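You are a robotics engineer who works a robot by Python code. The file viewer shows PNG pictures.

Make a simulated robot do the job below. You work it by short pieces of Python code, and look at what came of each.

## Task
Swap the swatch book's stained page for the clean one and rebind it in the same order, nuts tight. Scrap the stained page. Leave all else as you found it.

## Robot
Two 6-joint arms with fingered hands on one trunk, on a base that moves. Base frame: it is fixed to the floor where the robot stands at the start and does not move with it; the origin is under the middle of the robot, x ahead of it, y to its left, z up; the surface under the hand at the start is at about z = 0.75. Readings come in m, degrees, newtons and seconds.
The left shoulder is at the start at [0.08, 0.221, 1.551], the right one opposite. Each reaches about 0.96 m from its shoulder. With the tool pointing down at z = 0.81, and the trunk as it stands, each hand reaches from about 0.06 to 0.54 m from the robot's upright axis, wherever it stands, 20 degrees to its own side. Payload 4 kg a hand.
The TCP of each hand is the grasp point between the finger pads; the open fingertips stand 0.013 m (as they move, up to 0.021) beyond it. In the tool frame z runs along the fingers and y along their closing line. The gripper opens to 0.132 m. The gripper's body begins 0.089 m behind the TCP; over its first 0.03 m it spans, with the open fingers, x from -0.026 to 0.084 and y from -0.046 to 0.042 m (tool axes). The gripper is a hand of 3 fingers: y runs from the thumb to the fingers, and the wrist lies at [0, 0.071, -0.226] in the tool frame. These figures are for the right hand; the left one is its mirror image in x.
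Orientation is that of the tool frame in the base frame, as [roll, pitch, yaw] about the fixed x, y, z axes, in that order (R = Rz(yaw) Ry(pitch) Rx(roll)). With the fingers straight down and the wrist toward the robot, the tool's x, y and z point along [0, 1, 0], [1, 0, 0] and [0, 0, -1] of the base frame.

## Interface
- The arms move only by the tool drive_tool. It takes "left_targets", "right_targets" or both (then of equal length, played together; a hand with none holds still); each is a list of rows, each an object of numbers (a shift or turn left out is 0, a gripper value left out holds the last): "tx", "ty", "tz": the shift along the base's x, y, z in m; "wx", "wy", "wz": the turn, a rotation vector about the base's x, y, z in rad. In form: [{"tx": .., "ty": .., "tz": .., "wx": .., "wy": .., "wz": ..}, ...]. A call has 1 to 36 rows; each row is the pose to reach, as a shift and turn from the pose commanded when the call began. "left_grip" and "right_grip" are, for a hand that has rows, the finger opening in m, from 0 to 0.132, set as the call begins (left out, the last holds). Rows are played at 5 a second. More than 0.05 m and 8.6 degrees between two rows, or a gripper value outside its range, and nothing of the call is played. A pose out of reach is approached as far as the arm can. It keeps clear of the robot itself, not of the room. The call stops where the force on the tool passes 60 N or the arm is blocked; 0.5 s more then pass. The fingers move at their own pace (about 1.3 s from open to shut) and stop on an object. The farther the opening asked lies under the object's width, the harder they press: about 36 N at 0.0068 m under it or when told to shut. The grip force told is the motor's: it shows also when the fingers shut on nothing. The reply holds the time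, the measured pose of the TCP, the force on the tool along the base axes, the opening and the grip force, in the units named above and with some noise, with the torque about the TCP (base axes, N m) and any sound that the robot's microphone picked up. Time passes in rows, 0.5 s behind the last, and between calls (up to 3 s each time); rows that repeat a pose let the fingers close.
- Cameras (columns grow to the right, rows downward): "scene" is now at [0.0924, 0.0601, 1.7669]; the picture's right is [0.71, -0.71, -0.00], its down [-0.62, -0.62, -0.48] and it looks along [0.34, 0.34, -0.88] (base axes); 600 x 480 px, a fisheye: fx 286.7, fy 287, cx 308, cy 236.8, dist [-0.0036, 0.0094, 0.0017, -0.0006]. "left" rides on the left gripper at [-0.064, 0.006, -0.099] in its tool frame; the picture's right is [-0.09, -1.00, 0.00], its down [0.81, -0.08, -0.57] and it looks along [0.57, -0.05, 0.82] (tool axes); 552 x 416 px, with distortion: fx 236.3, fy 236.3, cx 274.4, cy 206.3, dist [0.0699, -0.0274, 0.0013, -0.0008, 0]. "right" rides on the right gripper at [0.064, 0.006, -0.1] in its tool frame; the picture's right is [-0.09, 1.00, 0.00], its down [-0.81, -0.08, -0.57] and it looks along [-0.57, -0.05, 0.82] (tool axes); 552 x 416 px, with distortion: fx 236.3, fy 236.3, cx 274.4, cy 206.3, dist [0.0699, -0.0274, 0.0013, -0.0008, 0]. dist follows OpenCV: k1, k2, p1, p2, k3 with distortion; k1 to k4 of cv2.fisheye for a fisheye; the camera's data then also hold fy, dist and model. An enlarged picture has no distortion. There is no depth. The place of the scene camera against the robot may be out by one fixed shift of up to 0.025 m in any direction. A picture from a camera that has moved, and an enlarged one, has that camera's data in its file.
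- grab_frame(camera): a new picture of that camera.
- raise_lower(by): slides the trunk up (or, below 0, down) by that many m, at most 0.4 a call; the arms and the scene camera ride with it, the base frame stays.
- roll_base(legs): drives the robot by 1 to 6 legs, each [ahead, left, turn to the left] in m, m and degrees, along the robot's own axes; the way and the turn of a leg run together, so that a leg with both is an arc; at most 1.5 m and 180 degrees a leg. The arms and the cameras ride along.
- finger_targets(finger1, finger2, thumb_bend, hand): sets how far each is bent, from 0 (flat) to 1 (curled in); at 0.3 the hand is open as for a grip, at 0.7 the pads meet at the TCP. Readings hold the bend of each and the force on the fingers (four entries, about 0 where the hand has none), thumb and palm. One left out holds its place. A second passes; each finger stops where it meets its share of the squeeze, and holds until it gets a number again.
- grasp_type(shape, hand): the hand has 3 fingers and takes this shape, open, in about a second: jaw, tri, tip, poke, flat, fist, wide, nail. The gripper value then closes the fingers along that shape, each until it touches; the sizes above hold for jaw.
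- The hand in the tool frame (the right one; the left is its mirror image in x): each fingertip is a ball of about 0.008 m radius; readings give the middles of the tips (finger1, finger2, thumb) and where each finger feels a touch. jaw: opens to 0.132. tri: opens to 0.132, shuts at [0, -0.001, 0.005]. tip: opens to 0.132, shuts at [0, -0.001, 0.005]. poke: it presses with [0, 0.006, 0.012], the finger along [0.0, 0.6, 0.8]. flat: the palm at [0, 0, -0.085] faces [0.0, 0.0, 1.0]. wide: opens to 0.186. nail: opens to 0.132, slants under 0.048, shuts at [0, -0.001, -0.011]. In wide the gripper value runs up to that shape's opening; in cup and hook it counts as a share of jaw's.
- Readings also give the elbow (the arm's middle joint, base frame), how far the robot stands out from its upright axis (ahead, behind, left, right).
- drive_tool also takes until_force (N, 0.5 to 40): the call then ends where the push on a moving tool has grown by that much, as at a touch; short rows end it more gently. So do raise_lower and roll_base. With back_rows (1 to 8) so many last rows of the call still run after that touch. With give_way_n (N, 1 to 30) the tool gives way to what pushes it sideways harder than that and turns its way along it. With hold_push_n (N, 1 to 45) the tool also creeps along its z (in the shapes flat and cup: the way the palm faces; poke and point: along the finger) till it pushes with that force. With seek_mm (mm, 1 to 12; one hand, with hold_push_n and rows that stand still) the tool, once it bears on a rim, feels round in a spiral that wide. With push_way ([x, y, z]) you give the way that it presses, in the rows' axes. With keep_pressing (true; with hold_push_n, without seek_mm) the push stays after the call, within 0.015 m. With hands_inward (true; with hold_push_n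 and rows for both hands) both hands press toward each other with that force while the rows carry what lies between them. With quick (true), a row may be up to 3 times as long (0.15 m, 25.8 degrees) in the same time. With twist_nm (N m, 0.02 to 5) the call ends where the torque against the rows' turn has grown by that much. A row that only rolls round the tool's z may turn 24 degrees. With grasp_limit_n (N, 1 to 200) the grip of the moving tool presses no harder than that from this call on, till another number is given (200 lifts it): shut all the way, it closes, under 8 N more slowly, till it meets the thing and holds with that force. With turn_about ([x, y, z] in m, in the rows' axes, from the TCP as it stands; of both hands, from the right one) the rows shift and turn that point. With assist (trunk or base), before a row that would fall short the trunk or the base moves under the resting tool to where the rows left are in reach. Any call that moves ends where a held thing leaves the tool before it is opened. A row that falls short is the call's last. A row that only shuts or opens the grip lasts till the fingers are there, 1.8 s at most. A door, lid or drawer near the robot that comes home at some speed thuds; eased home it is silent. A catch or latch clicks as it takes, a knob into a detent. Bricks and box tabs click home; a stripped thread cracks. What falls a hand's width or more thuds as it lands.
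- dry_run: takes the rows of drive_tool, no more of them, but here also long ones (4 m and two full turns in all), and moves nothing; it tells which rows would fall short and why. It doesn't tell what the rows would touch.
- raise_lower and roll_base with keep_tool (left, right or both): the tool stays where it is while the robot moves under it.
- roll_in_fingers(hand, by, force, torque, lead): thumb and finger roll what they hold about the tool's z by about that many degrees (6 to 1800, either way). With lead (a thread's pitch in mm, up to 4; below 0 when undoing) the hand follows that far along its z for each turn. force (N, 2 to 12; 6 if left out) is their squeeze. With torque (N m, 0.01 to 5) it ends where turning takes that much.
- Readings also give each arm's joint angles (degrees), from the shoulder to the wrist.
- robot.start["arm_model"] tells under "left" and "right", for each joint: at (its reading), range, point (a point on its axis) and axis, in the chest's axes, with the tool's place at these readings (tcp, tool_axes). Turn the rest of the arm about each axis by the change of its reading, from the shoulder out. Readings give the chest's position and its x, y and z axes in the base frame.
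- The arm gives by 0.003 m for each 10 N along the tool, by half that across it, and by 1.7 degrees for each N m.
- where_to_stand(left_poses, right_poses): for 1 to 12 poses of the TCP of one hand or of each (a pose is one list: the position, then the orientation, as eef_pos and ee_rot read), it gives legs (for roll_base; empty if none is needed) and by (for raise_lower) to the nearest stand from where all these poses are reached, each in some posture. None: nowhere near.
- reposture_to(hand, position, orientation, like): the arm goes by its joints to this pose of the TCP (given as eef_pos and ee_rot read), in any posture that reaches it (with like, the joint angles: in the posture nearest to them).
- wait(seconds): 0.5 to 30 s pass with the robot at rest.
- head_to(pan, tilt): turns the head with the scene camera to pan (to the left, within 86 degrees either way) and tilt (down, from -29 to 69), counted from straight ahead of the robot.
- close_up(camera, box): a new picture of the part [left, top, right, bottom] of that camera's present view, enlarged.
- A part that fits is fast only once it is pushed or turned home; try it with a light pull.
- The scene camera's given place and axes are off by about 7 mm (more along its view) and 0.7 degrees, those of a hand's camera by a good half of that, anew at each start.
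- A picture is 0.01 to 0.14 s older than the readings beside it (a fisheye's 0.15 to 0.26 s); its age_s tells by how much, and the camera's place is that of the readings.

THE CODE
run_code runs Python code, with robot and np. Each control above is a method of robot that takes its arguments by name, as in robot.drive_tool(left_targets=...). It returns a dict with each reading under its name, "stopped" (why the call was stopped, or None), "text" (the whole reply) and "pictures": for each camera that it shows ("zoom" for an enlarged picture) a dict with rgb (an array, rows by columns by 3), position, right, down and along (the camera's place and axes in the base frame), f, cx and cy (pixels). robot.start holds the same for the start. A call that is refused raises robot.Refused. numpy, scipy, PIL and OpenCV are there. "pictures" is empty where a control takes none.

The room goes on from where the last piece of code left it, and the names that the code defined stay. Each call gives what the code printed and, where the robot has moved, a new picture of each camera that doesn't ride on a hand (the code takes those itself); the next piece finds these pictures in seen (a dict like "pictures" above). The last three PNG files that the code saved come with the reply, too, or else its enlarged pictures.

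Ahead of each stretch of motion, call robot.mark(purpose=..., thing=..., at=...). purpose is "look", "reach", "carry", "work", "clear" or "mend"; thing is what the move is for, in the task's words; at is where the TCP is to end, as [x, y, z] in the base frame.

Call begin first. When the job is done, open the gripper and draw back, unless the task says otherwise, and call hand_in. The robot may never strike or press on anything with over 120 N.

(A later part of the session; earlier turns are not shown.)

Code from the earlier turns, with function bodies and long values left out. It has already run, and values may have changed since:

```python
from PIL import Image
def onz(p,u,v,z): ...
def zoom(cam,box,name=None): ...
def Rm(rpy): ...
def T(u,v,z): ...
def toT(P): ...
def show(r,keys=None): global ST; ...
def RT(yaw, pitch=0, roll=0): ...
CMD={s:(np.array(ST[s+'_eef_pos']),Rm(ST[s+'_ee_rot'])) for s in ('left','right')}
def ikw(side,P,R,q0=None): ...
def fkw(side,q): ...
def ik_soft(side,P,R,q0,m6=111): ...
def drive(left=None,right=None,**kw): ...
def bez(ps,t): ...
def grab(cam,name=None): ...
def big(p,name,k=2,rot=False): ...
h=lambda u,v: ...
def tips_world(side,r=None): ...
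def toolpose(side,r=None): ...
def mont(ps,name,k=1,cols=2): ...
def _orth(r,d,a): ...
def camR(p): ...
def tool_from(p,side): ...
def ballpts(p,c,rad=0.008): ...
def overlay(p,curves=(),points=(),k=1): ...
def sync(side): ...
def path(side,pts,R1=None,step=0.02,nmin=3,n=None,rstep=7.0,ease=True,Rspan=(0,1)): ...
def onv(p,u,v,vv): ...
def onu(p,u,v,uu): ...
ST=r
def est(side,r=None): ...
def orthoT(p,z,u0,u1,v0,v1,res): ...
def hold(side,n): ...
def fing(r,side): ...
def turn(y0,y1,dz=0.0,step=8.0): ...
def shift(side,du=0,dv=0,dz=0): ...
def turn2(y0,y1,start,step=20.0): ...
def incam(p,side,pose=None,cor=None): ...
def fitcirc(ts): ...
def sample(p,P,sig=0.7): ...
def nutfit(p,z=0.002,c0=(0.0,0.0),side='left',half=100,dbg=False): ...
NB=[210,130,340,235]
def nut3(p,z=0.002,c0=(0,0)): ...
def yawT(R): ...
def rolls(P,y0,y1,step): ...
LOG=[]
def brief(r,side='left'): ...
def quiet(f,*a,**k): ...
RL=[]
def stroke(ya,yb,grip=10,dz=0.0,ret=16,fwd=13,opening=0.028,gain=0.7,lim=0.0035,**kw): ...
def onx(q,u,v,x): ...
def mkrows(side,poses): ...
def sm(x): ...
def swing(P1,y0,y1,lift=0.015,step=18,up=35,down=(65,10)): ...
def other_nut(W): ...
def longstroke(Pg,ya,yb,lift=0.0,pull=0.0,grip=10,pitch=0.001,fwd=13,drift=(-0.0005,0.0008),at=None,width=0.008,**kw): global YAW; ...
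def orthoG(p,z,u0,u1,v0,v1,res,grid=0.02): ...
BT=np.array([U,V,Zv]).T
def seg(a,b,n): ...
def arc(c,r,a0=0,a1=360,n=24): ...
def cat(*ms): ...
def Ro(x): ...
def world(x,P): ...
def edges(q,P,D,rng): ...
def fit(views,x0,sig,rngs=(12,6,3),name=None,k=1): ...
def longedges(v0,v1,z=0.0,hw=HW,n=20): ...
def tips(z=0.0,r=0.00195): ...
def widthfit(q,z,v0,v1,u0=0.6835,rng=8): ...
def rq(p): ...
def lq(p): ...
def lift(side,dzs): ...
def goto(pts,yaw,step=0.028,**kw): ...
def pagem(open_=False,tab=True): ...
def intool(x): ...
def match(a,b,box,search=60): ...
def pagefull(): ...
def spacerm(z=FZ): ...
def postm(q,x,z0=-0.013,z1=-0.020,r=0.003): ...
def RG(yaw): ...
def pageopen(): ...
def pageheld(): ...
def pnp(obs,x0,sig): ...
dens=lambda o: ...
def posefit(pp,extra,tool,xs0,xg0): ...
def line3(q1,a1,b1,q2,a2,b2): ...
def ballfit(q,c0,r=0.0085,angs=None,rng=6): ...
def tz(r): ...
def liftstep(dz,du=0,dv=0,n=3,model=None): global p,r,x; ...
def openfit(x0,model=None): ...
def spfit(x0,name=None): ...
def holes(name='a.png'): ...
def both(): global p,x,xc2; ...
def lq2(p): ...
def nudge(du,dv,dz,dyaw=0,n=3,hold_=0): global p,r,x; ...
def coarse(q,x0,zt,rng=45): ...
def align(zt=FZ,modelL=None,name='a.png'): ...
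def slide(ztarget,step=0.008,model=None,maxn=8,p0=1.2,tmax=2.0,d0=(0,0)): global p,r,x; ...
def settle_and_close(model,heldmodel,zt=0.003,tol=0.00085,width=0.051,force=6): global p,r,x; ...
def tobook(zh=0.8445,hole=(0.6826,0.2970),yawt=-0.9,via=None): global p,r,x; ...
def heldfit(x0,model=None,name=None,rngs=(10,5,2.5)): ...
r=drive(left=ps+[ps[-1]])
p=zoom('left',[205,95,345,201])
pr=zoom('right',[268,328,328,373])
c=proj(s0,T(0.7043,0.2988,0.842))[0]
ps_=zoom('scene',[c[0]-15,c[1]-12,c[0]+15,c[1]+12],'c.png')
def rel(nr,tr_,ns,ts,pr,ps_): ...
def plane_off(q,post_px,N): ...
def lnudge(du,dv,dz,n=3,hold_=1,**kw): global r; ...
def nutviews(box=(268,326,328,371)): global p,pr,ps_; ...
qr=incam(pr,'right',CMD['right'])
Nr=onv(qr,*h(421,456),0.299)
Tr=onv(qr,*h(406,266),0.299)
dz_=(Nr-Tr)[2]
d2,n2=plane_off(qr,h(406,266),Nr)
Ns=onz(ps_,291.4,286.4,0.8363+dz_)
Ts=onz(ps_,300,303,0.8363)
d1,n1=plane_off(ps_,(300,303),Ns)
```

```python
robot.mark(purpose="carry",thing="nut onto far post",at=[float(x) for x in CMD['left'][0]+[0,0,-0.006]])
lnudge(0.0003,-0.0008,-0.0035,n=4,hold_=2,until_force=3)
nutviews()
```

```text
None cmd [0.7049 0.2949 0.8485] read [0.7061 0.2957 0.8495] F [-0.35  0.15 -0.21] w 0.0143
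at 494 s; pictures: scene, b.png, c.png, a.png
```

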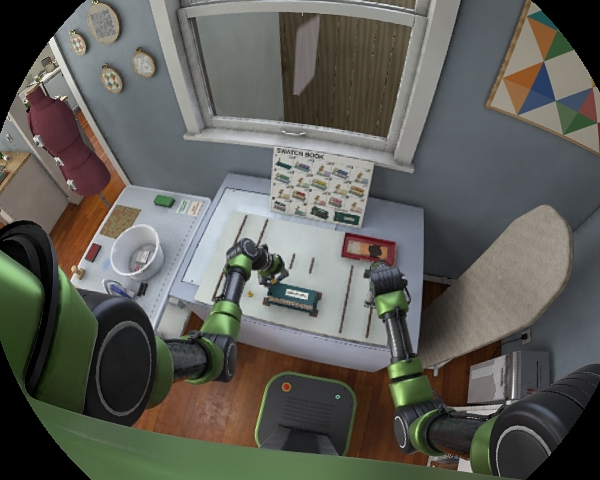

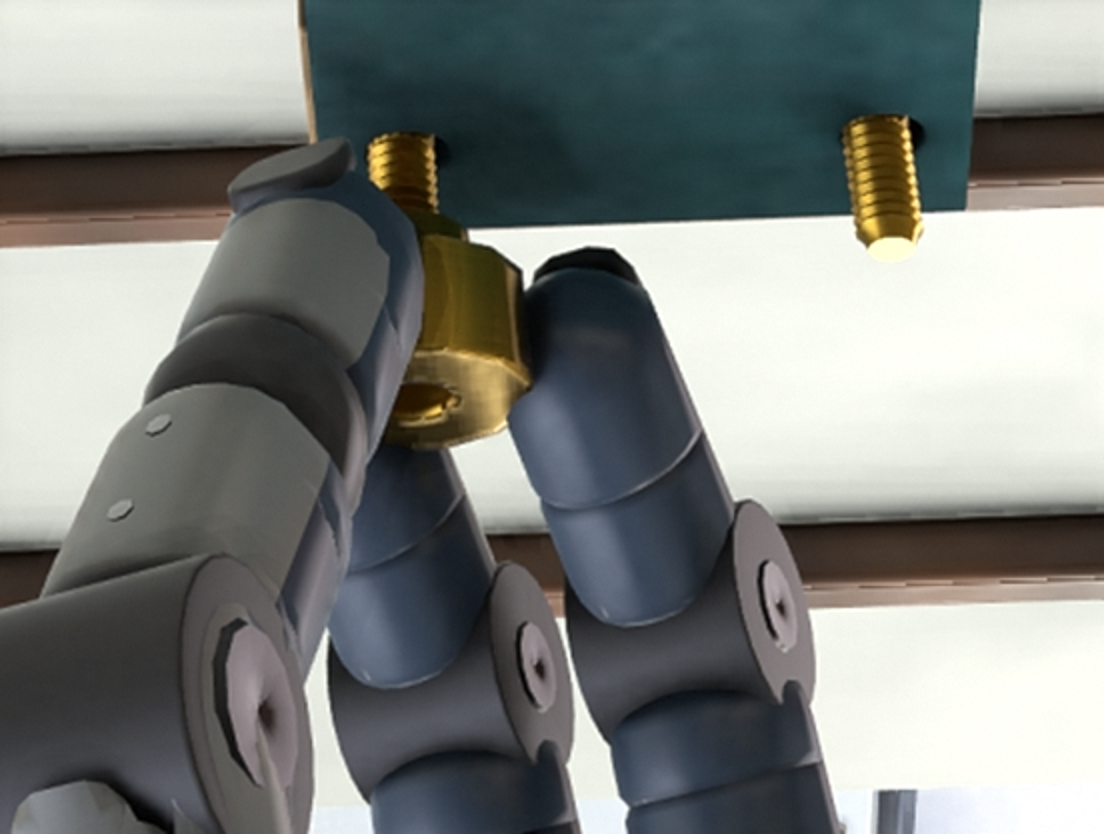

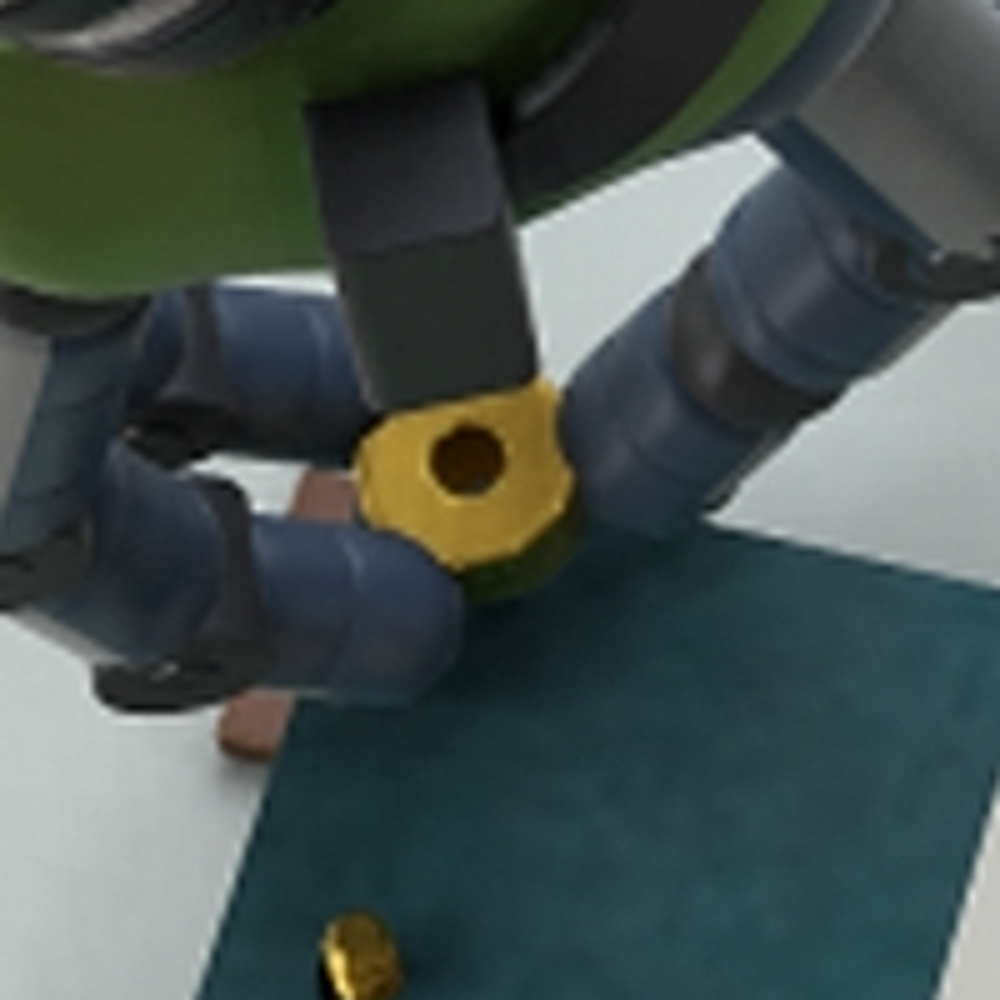

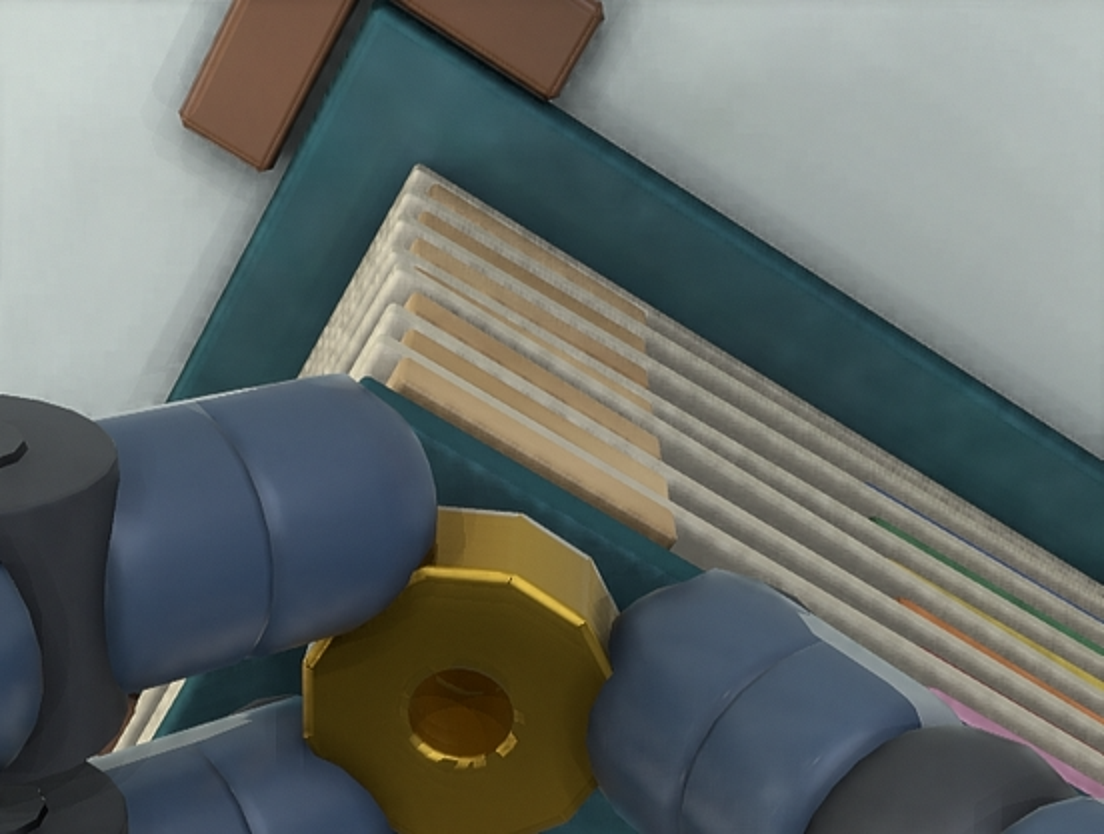

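```python
lnudge(-0.0002,0.0005,-0.0028,n=4,hold_=2,until_force=3)
nutviews()
X,f=nut3(zoom('left',NB)); print(X*1e3,f['ph'],f['mad'])
```

```text
None cmd [0.7047 0.2954 0.8457] read [0.7059 0.2953 0.8474] F [-1.19 -2.62  0.5 ] w 0.0146
[0.9364 2.67   3.0323] 14.041991883102867 0.027168438098493404
at 495 s; pictures: scene, b.png, c.png, a.png
```

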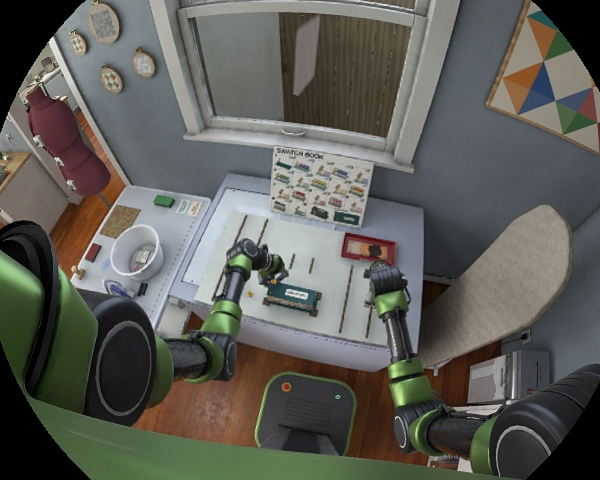

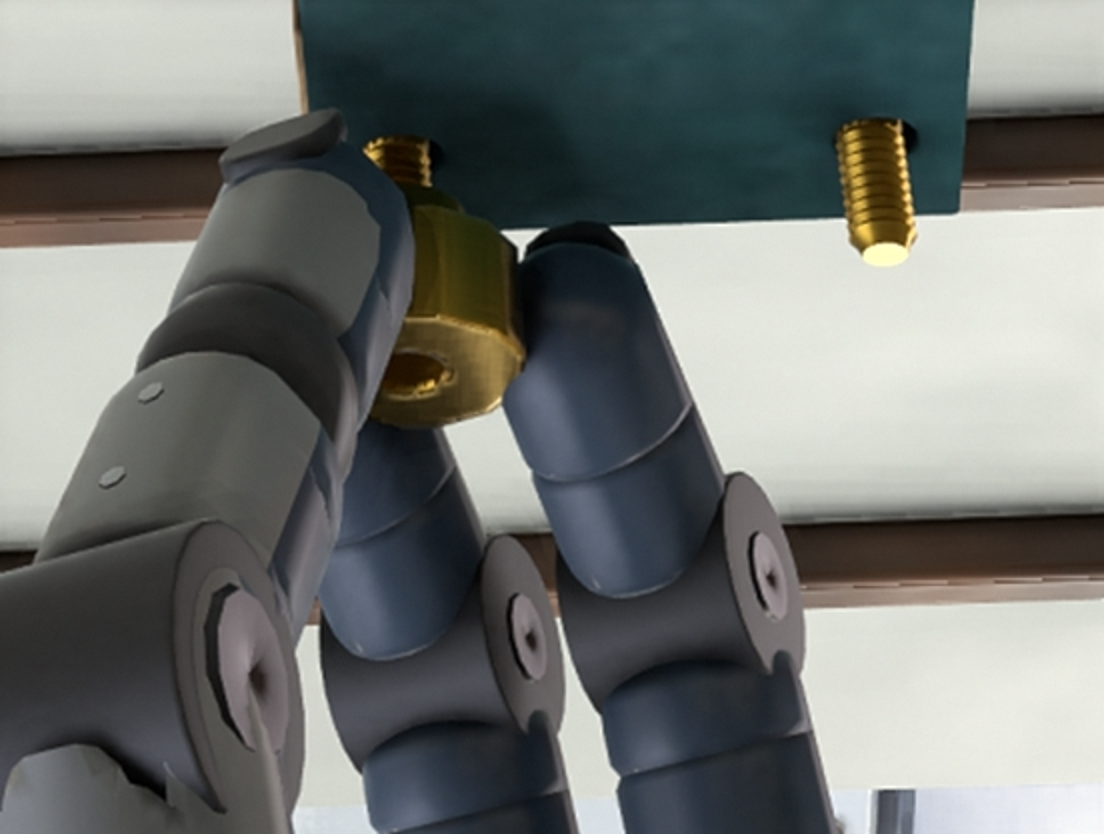

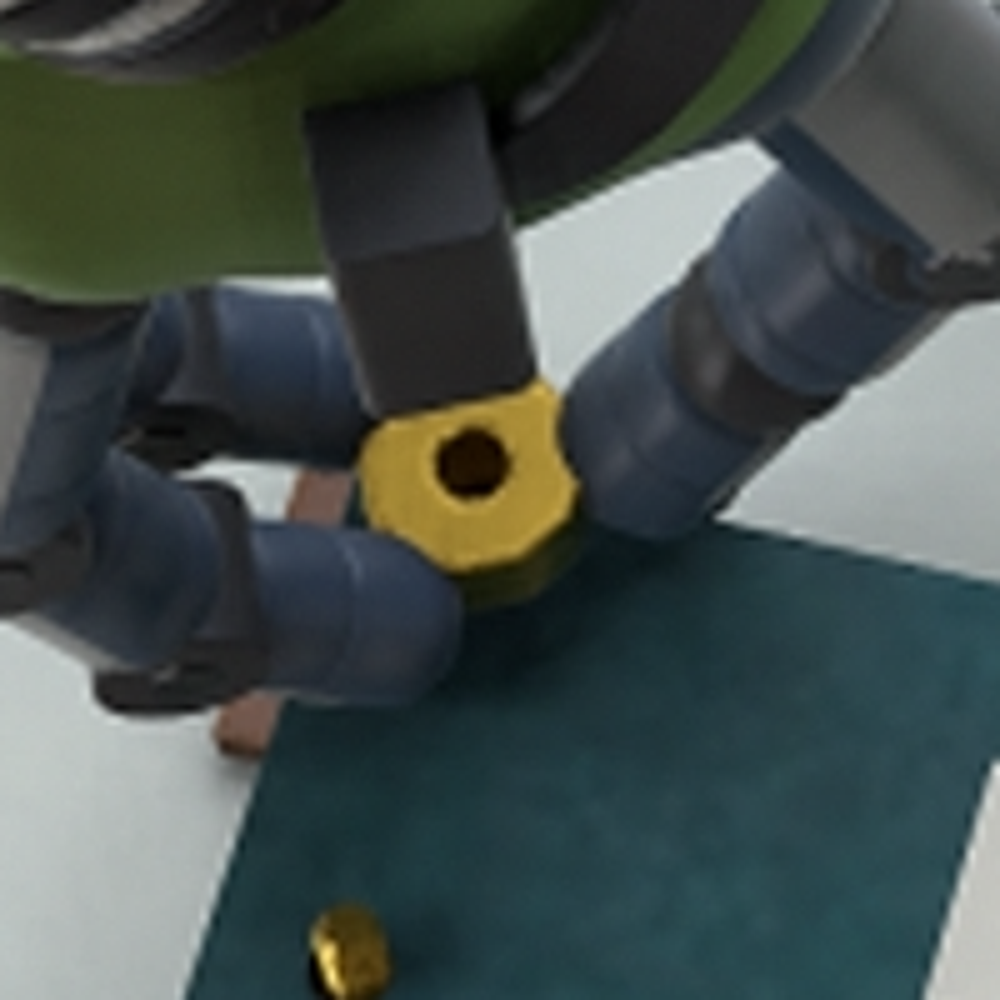

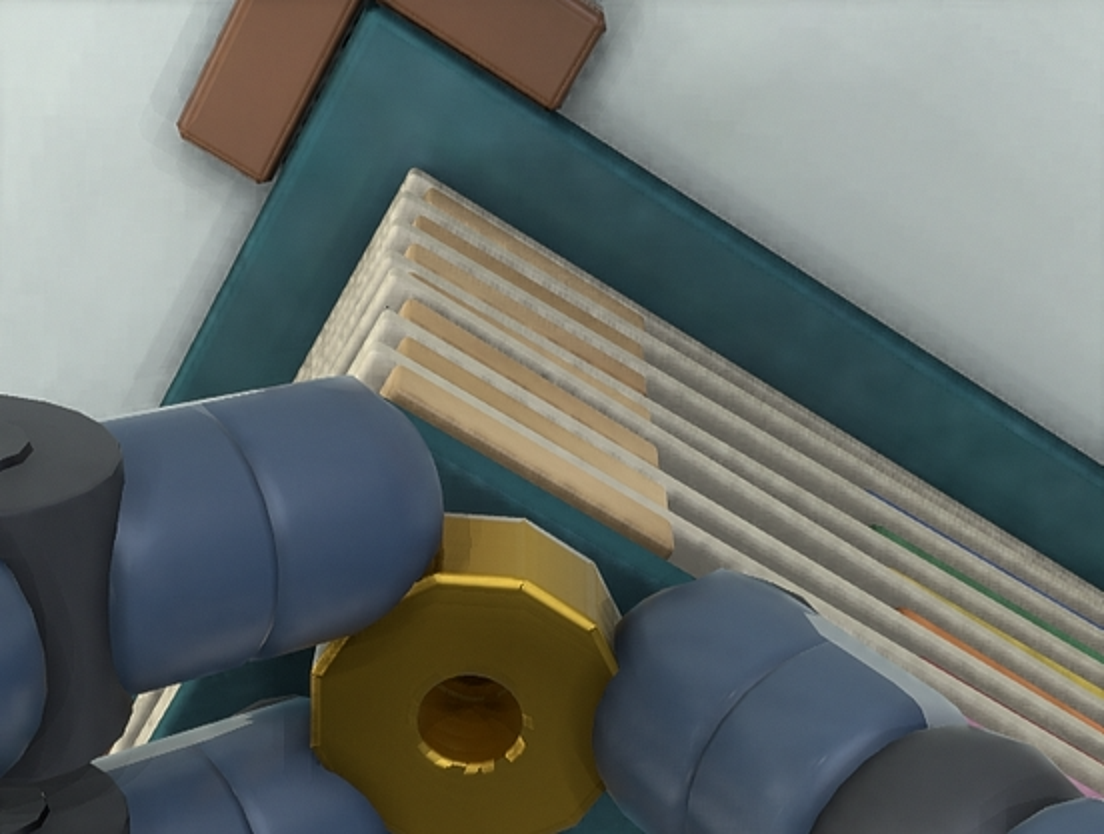

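```python
P,R=CMD['left']; P=P+T(-0.0005,-0.0011,0)
Xn=np.array([0.0004,0.0028,0.0]); AX=P+R@Xn; print(toT(AX))
robot.mark(purpose="work",thing="screw far nut on",at=[float(x) for x in AX])
n=33; ys=205+(-60-205)*np.arange(1,n+1)/n; dr=T(0.0005,-0.0008,0)
ps=[(P,R)]+[(AX+dr*(i+1)/n-RT(y)@Xn,RT(y)) for i,y in enumerate(ys)]
r=drive(left=ps,hold_push_n=2,twist_nm=0.13); print(r['text'][:600]); 
YAW=(yawT(CMD['left'][1])+90)%360-90; print(YAW)
nutviews(); X,f=nut3(zoom('left',NB)); P,R=CMD['left']; print(X*1e3,f['ph'],f['mad'],toT(P+R@X))
```

```text
[0.7026 0.2967 0.8457]
t 502.6 stopped: None
L T [0.7065 0.2986 0.8462] rot [179.9, 0.4, -49.9] F [-0.4, 2.1, 1.3] M [0.02, 0.01, 0.05] w 0.014 gf 10.5 q [-6.0, -0.6, 0.0, 74.1, -32.9, -44.2, -126.6]
t: 502.6
left_eef_pos: [0.6439, 0.4167, 0.8462]
left_ee_rot: [179.9, 0.4, -49.9]
left_wrist_force: [-0.4, 2.1, 1.3]
left_ft_torque: [0.02, 0.01, 0.05]
left_grip_width: 0.014
left_finger_force: 10.5
left_shape: tip
left_bend: [0.67, 0.67, 0.66]
left_finger forces: [5.5, 5.0, 0.0, 0.0, 8.1, 0.0]
left_fingertips: [[-0.0114, 0.0134, 0.0039], [0.0119, 0.0127, 0.004], [-0.0005, -0.0141, 0.0027]]
left_touch: [[-0.0077, 0.0096, 0.0048], [0.0072, 0.0084, 0.0054], [0.0017, -0.006, 0.0027]]
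left_joint angles: [-6.0, -0.6, 0.0, 74.1, -32.9, -44.2, -126.6]
left_elbow: [0.2739, 0.3416, 1.2062]
right_eef_pos
-59.900000000000006
[0.7168 2.7279 3.053 ] 14.933290873074283 0.031009374574417735 [0.7045 0.2966 0.8431]
at 503 s; pictures: scene, b.png, c.png, a.png
```

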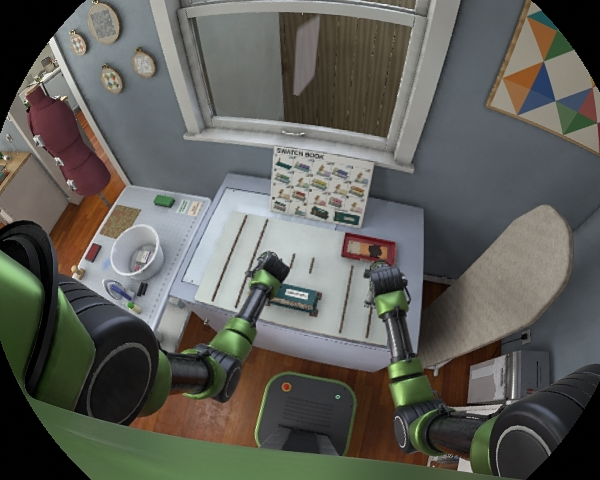

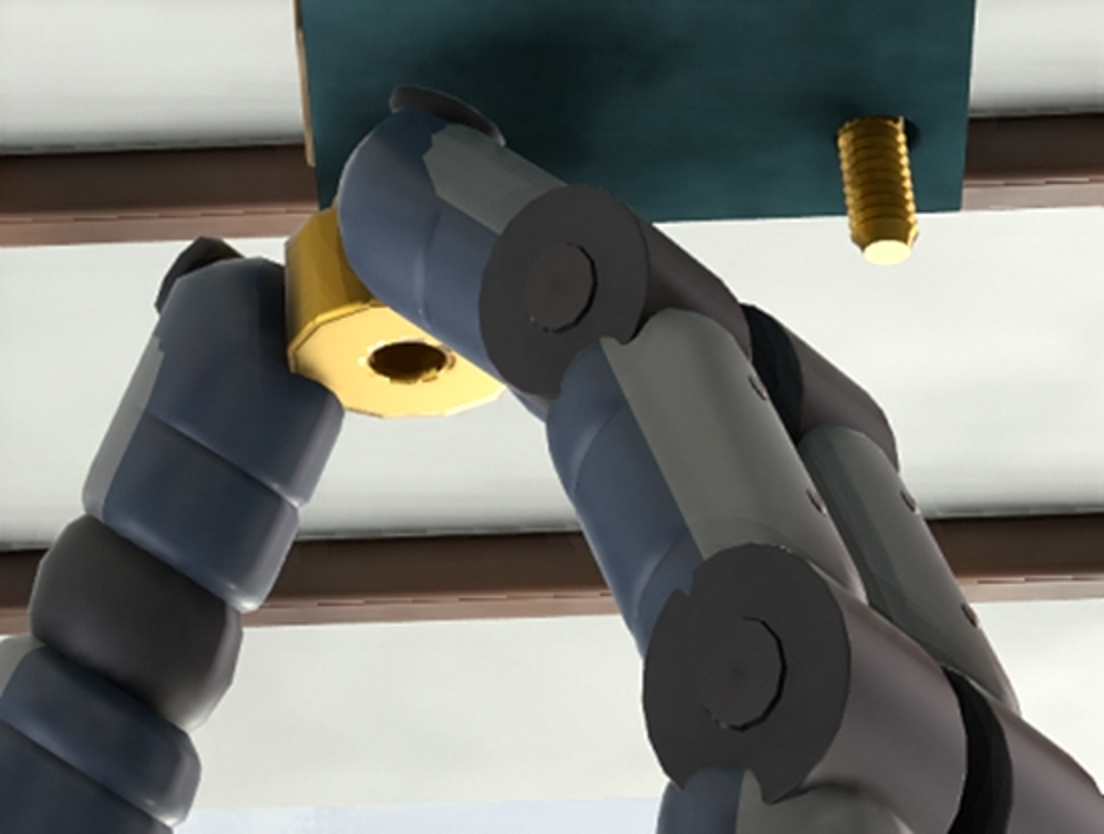

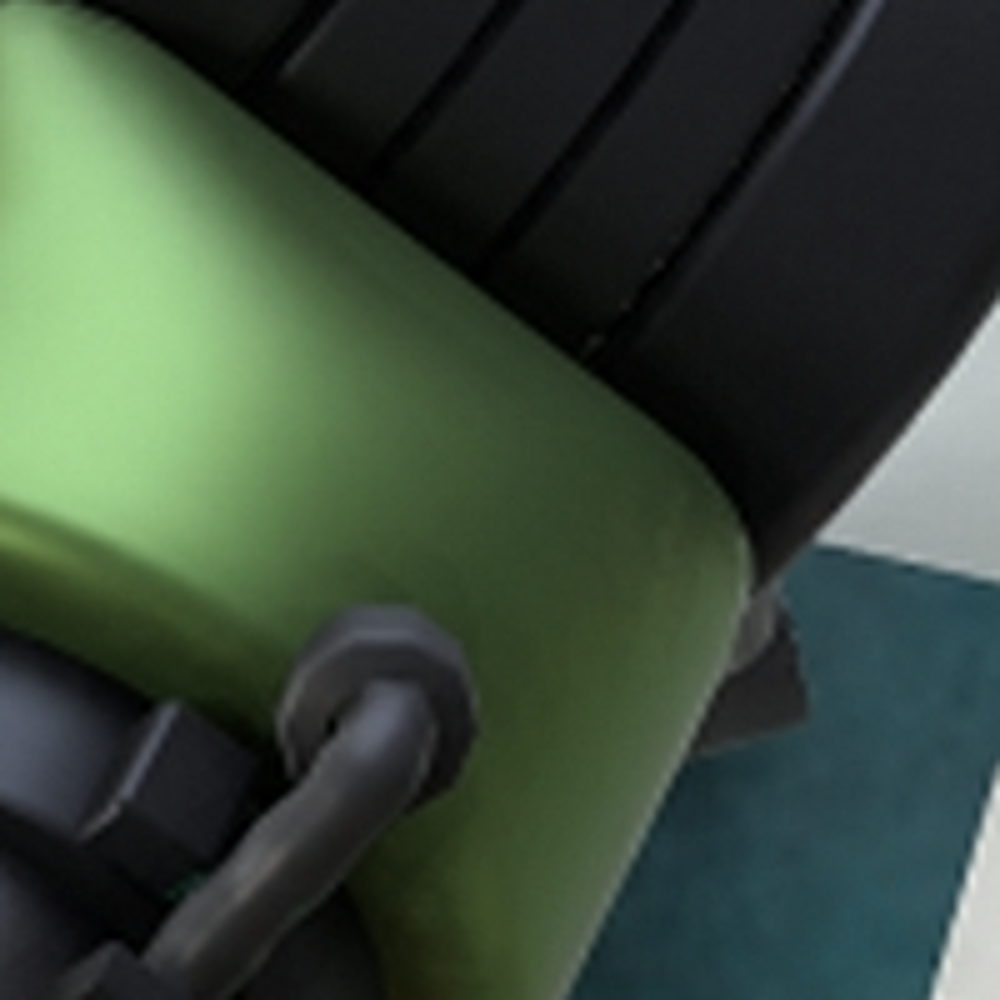

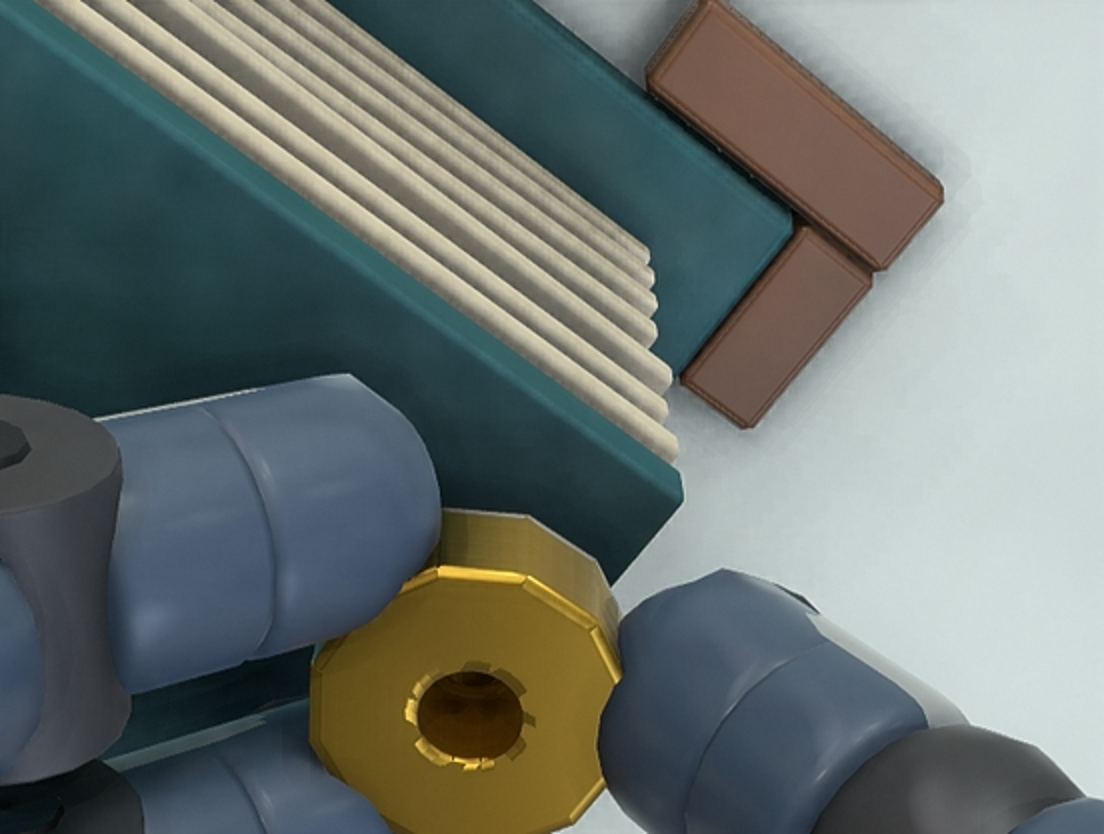

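```python
print([ (np.round(w,4)) for w,p in LOG if w is not None][-8:])
Pg=T(0.7032,0.2970,0.8460)
robot.mark(purpose="work",thing="screw far nut down",at=[float(x) for x in Pg])
Pg2=longstroke(Pg,230,-60,lift=0.002,at=(0,0.0005,0.0028),twist_nm=0.13)
print(Pg2 if Pg2 is None else toT(Pg2))
big(RL[-1],'b.png'); big(LOG[-2][1],'c.png'); big(LOG[-1][1],'a.png')
```

```text
[array([0.662 , 0.2993, 0.8434]), array([0.6613, 0.2988, 0.8442]), array([0.6622, 0.2995, 0.845 ]), array([0.703 , 0.2976, 0.8405]), array([0.704 , 0.2987, 0.8409]), array([0.7036, 0.2989, 0.8421]), array([0.7044, 0.2984, 0.8423]), array([0.7044, 0.2983, 0.8429])]
free: nut tool [-0.3237 -0.3088  1.5736] world [0.7036 0.297  0.8444] ph 4.9 mad 0.012 F 1.1 None
   held: nut tool [0.4778 1.8853 3.5015] ph 15.3 F [0.5, 1.7, -0.7] Mz 0.03 w 0.0129 gf 9.9 None t 514.7 tips y [0.013, 0.013, -0.0146]
[0.7038 0.2968 0.8464]
at 515 s; pictures: scene, b.png, c.png, a.png
```

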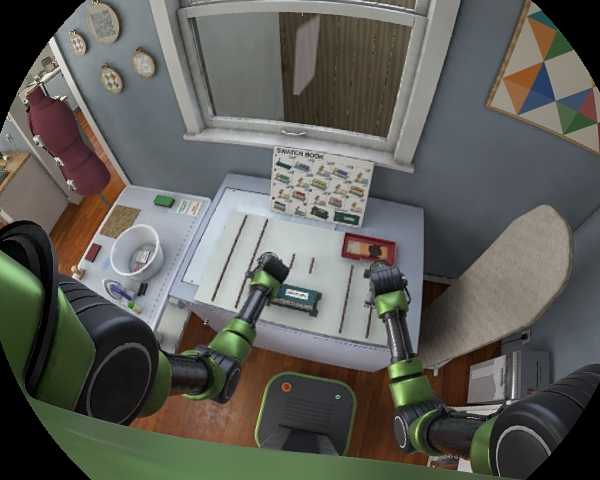

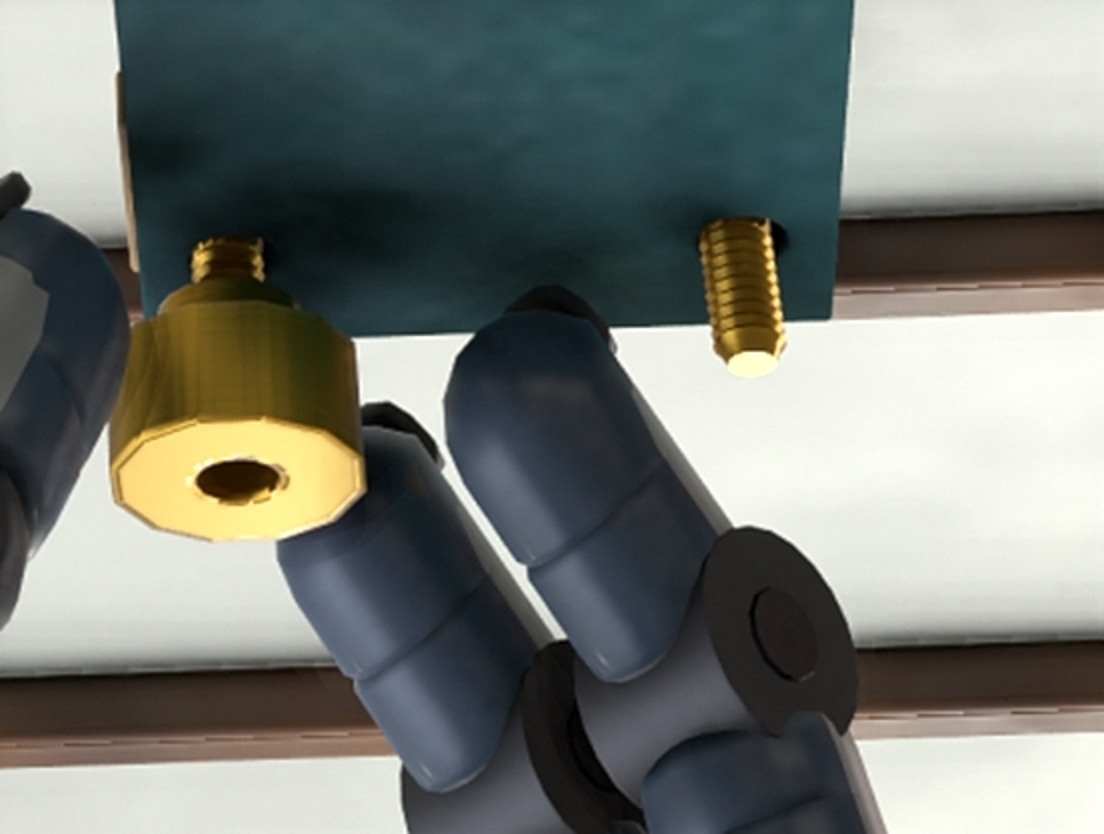

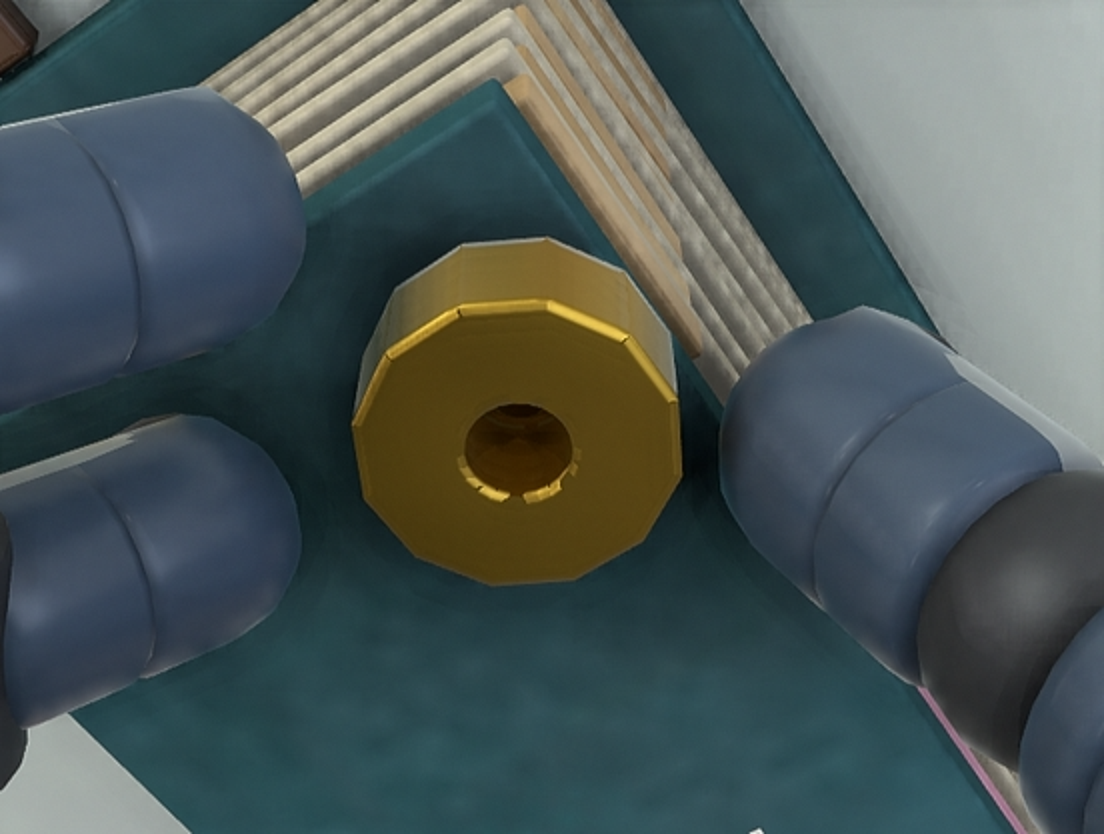

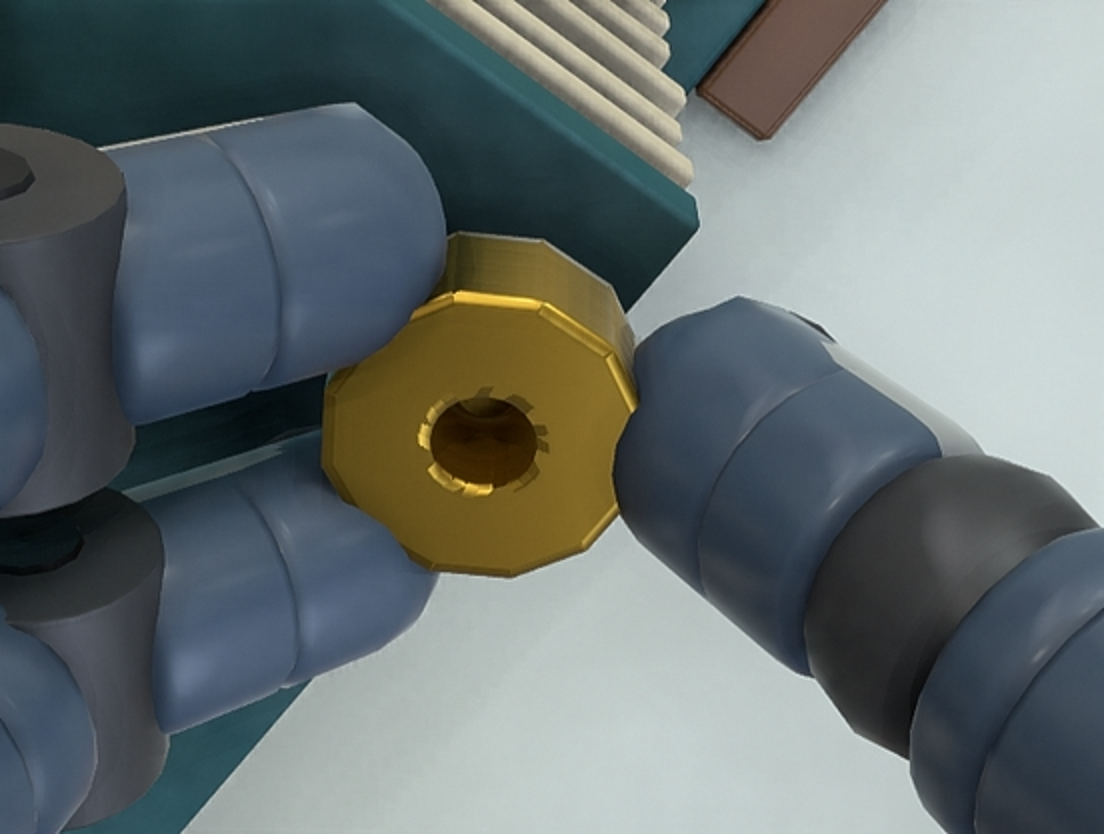

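```python
n0=len(RL)-1
for k in range(2):
    if Pg2 is None: break
    Pg=Pg2+[0,0,-0.0003]; Pg2=longstroke(Pg,230,-60,lift=0.002,at=(0,0.0005,0.0028),twist_nm=0.13)
    print(Pg2 if Pg2 is None else toT(Pg2))
def strip(ps,box,name,s=3):
    ims=[Image.fromarray(p['rgb']).crop(box) for p in ps]; w,h_=ims[0].size
    M=Image.new('RGB',(w*len(ims),h_))
    for i,im in enumerate(ims): M.paste(im,(i*w,0))
    M.resize((M.width*s,M.height*s),Image.BICUBIC).save(name)
strip(RL[n0:],(45,90,195,290),'b.png'); big(LOG[-1][1],'a.png')
```

```text
free: nut tool [ 0.9614 -0.1595  2.6514] world [0.7033 0.296  0.8435] ph 5.6 mad 0.015 F 1.1 None
   held: nut tool [1.1131 1.6108 3.1664] ph 23.8 F [1.2, 4.3, -0.2] Mz 0.04 w 0.014 gf 9.4 None t 526.9 tips y [0.0111, 0.012, -0.0144]
[0.7037 0.296  0.8455]
free: nut tool [0.4048 1.8838 2.375 ] world [0.702  0.2969 0.8428] ph 14.3 mad 0.012 F 0.3 None
   held: nut tool [0.8084 1.3339 2.7432] ph 23.5 F [0.3, 2.1, -0.3] Mz 0.01 w 0.0135 gf 10.4 None t 539.5 tips y [0.0115, 0.0116, -0.0145]
[0.7028 0.2964 0.8448]
at 539 s; pictures: scene, b.png, a.png
```

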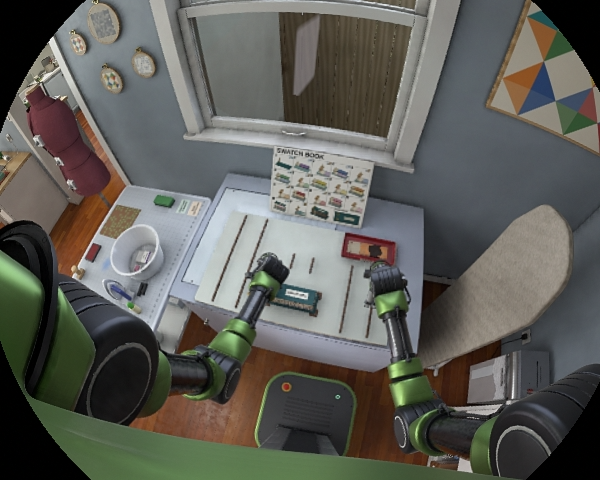

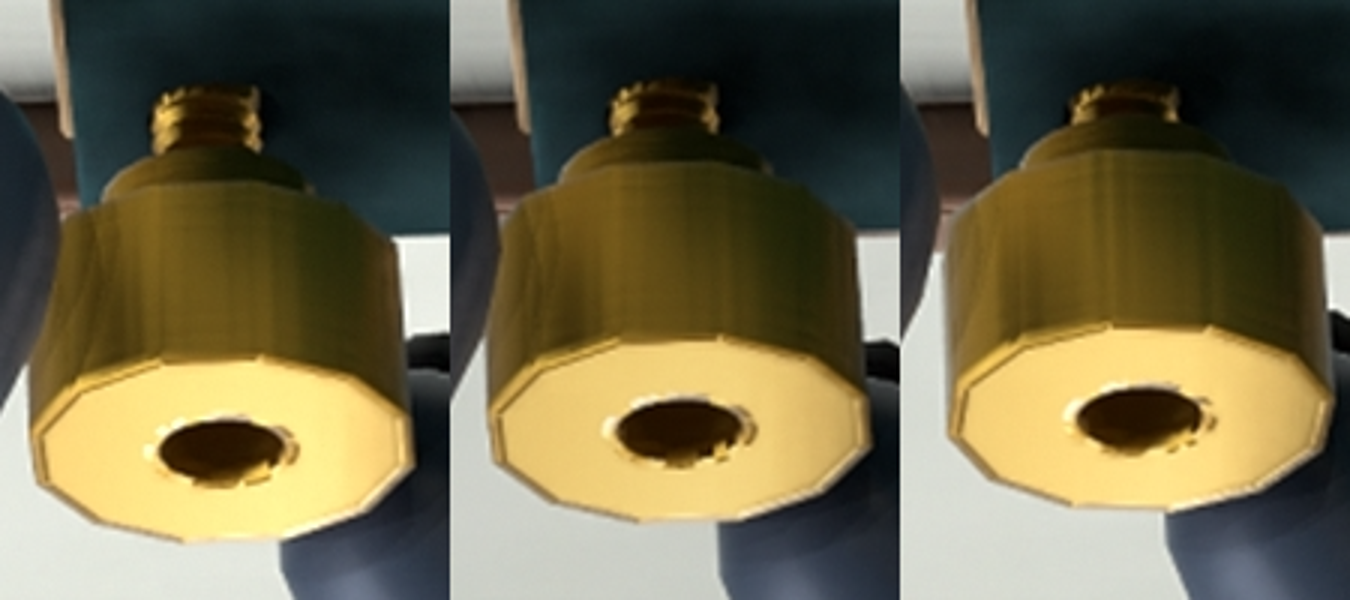

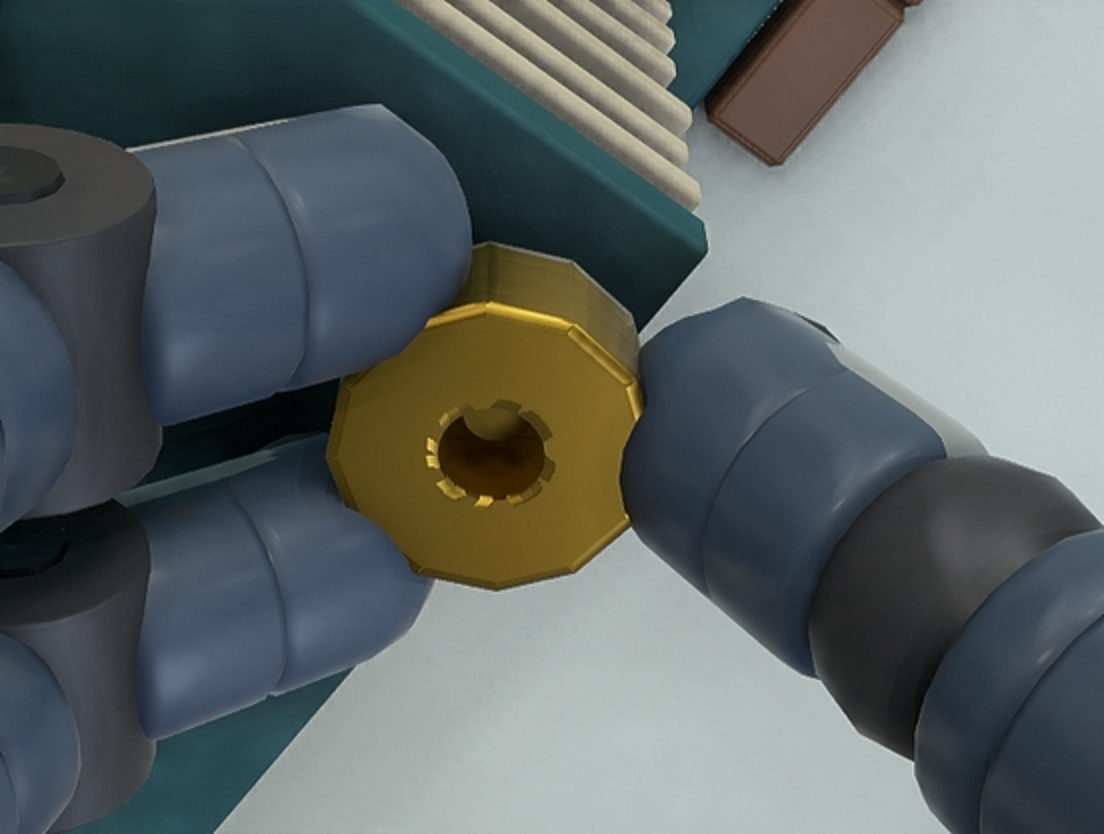

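```python
Pg=Pg2+[0,0,-0.0003]; Pg2=longstroke(Pg,230,-60,lift=0.002,at=(0,0.0005,0.0030),grip=14,drift=(-0.0008,-0.0002),twist_nm=0.14)
print(Pg2 if Pg2 is None else toT(Pg2), YAW); show(ST,['left']); fing(ST,'left')
strip(RL[n0+1:],(45,90,195,290),'b.png'); big(LOG[-2][1],'c.png'); big(LOG[-1][1],'a.png')
```

```text
free: nut tool [1.431  1.0564 1.9927] world [0.701  0.296  0.8425] ph 13.9 mad 0.011 F 1.2 None
   held: nut tool [0.7302 1.544  2.9955] ph 23.1 F [0.4, 2.1, -0.3] Mz 0.02 w 0.0138 gf 14.1 None t 550.4 tips y [0.0108, 0.0109, -0.0148]
[0.7018 0.2959 0.8447] -60
t 550.4 stopped: None
L T [0.7027 0.297  0.8445] rot [-179.8, 0.3, -50.2] F [0.4, 2.1, -0.3] M [0.03, -0.01, 0.02] w 0.0138 gf 14.1 q [-6.1, -1.2, 0.0, 74.4, -33.0, -43.7, -126.5]
  tips [[-0.0117, 0.0108, 0.0041], [0.0121, 0.0109, 0.004], [-0.0002, -0.0148, 0.0025]] ff [6.5, 6.1, 0.0, 0.1, 12.0, 0.0] touch [[-0.0082, 0.0065, 0.0041], [0.0081, 0.0065, 0.0045], [0.0007, -0.0079, 0.003]] meanF None {}
at 550 s; pictures: scene, b.png, c.png, a.png
```

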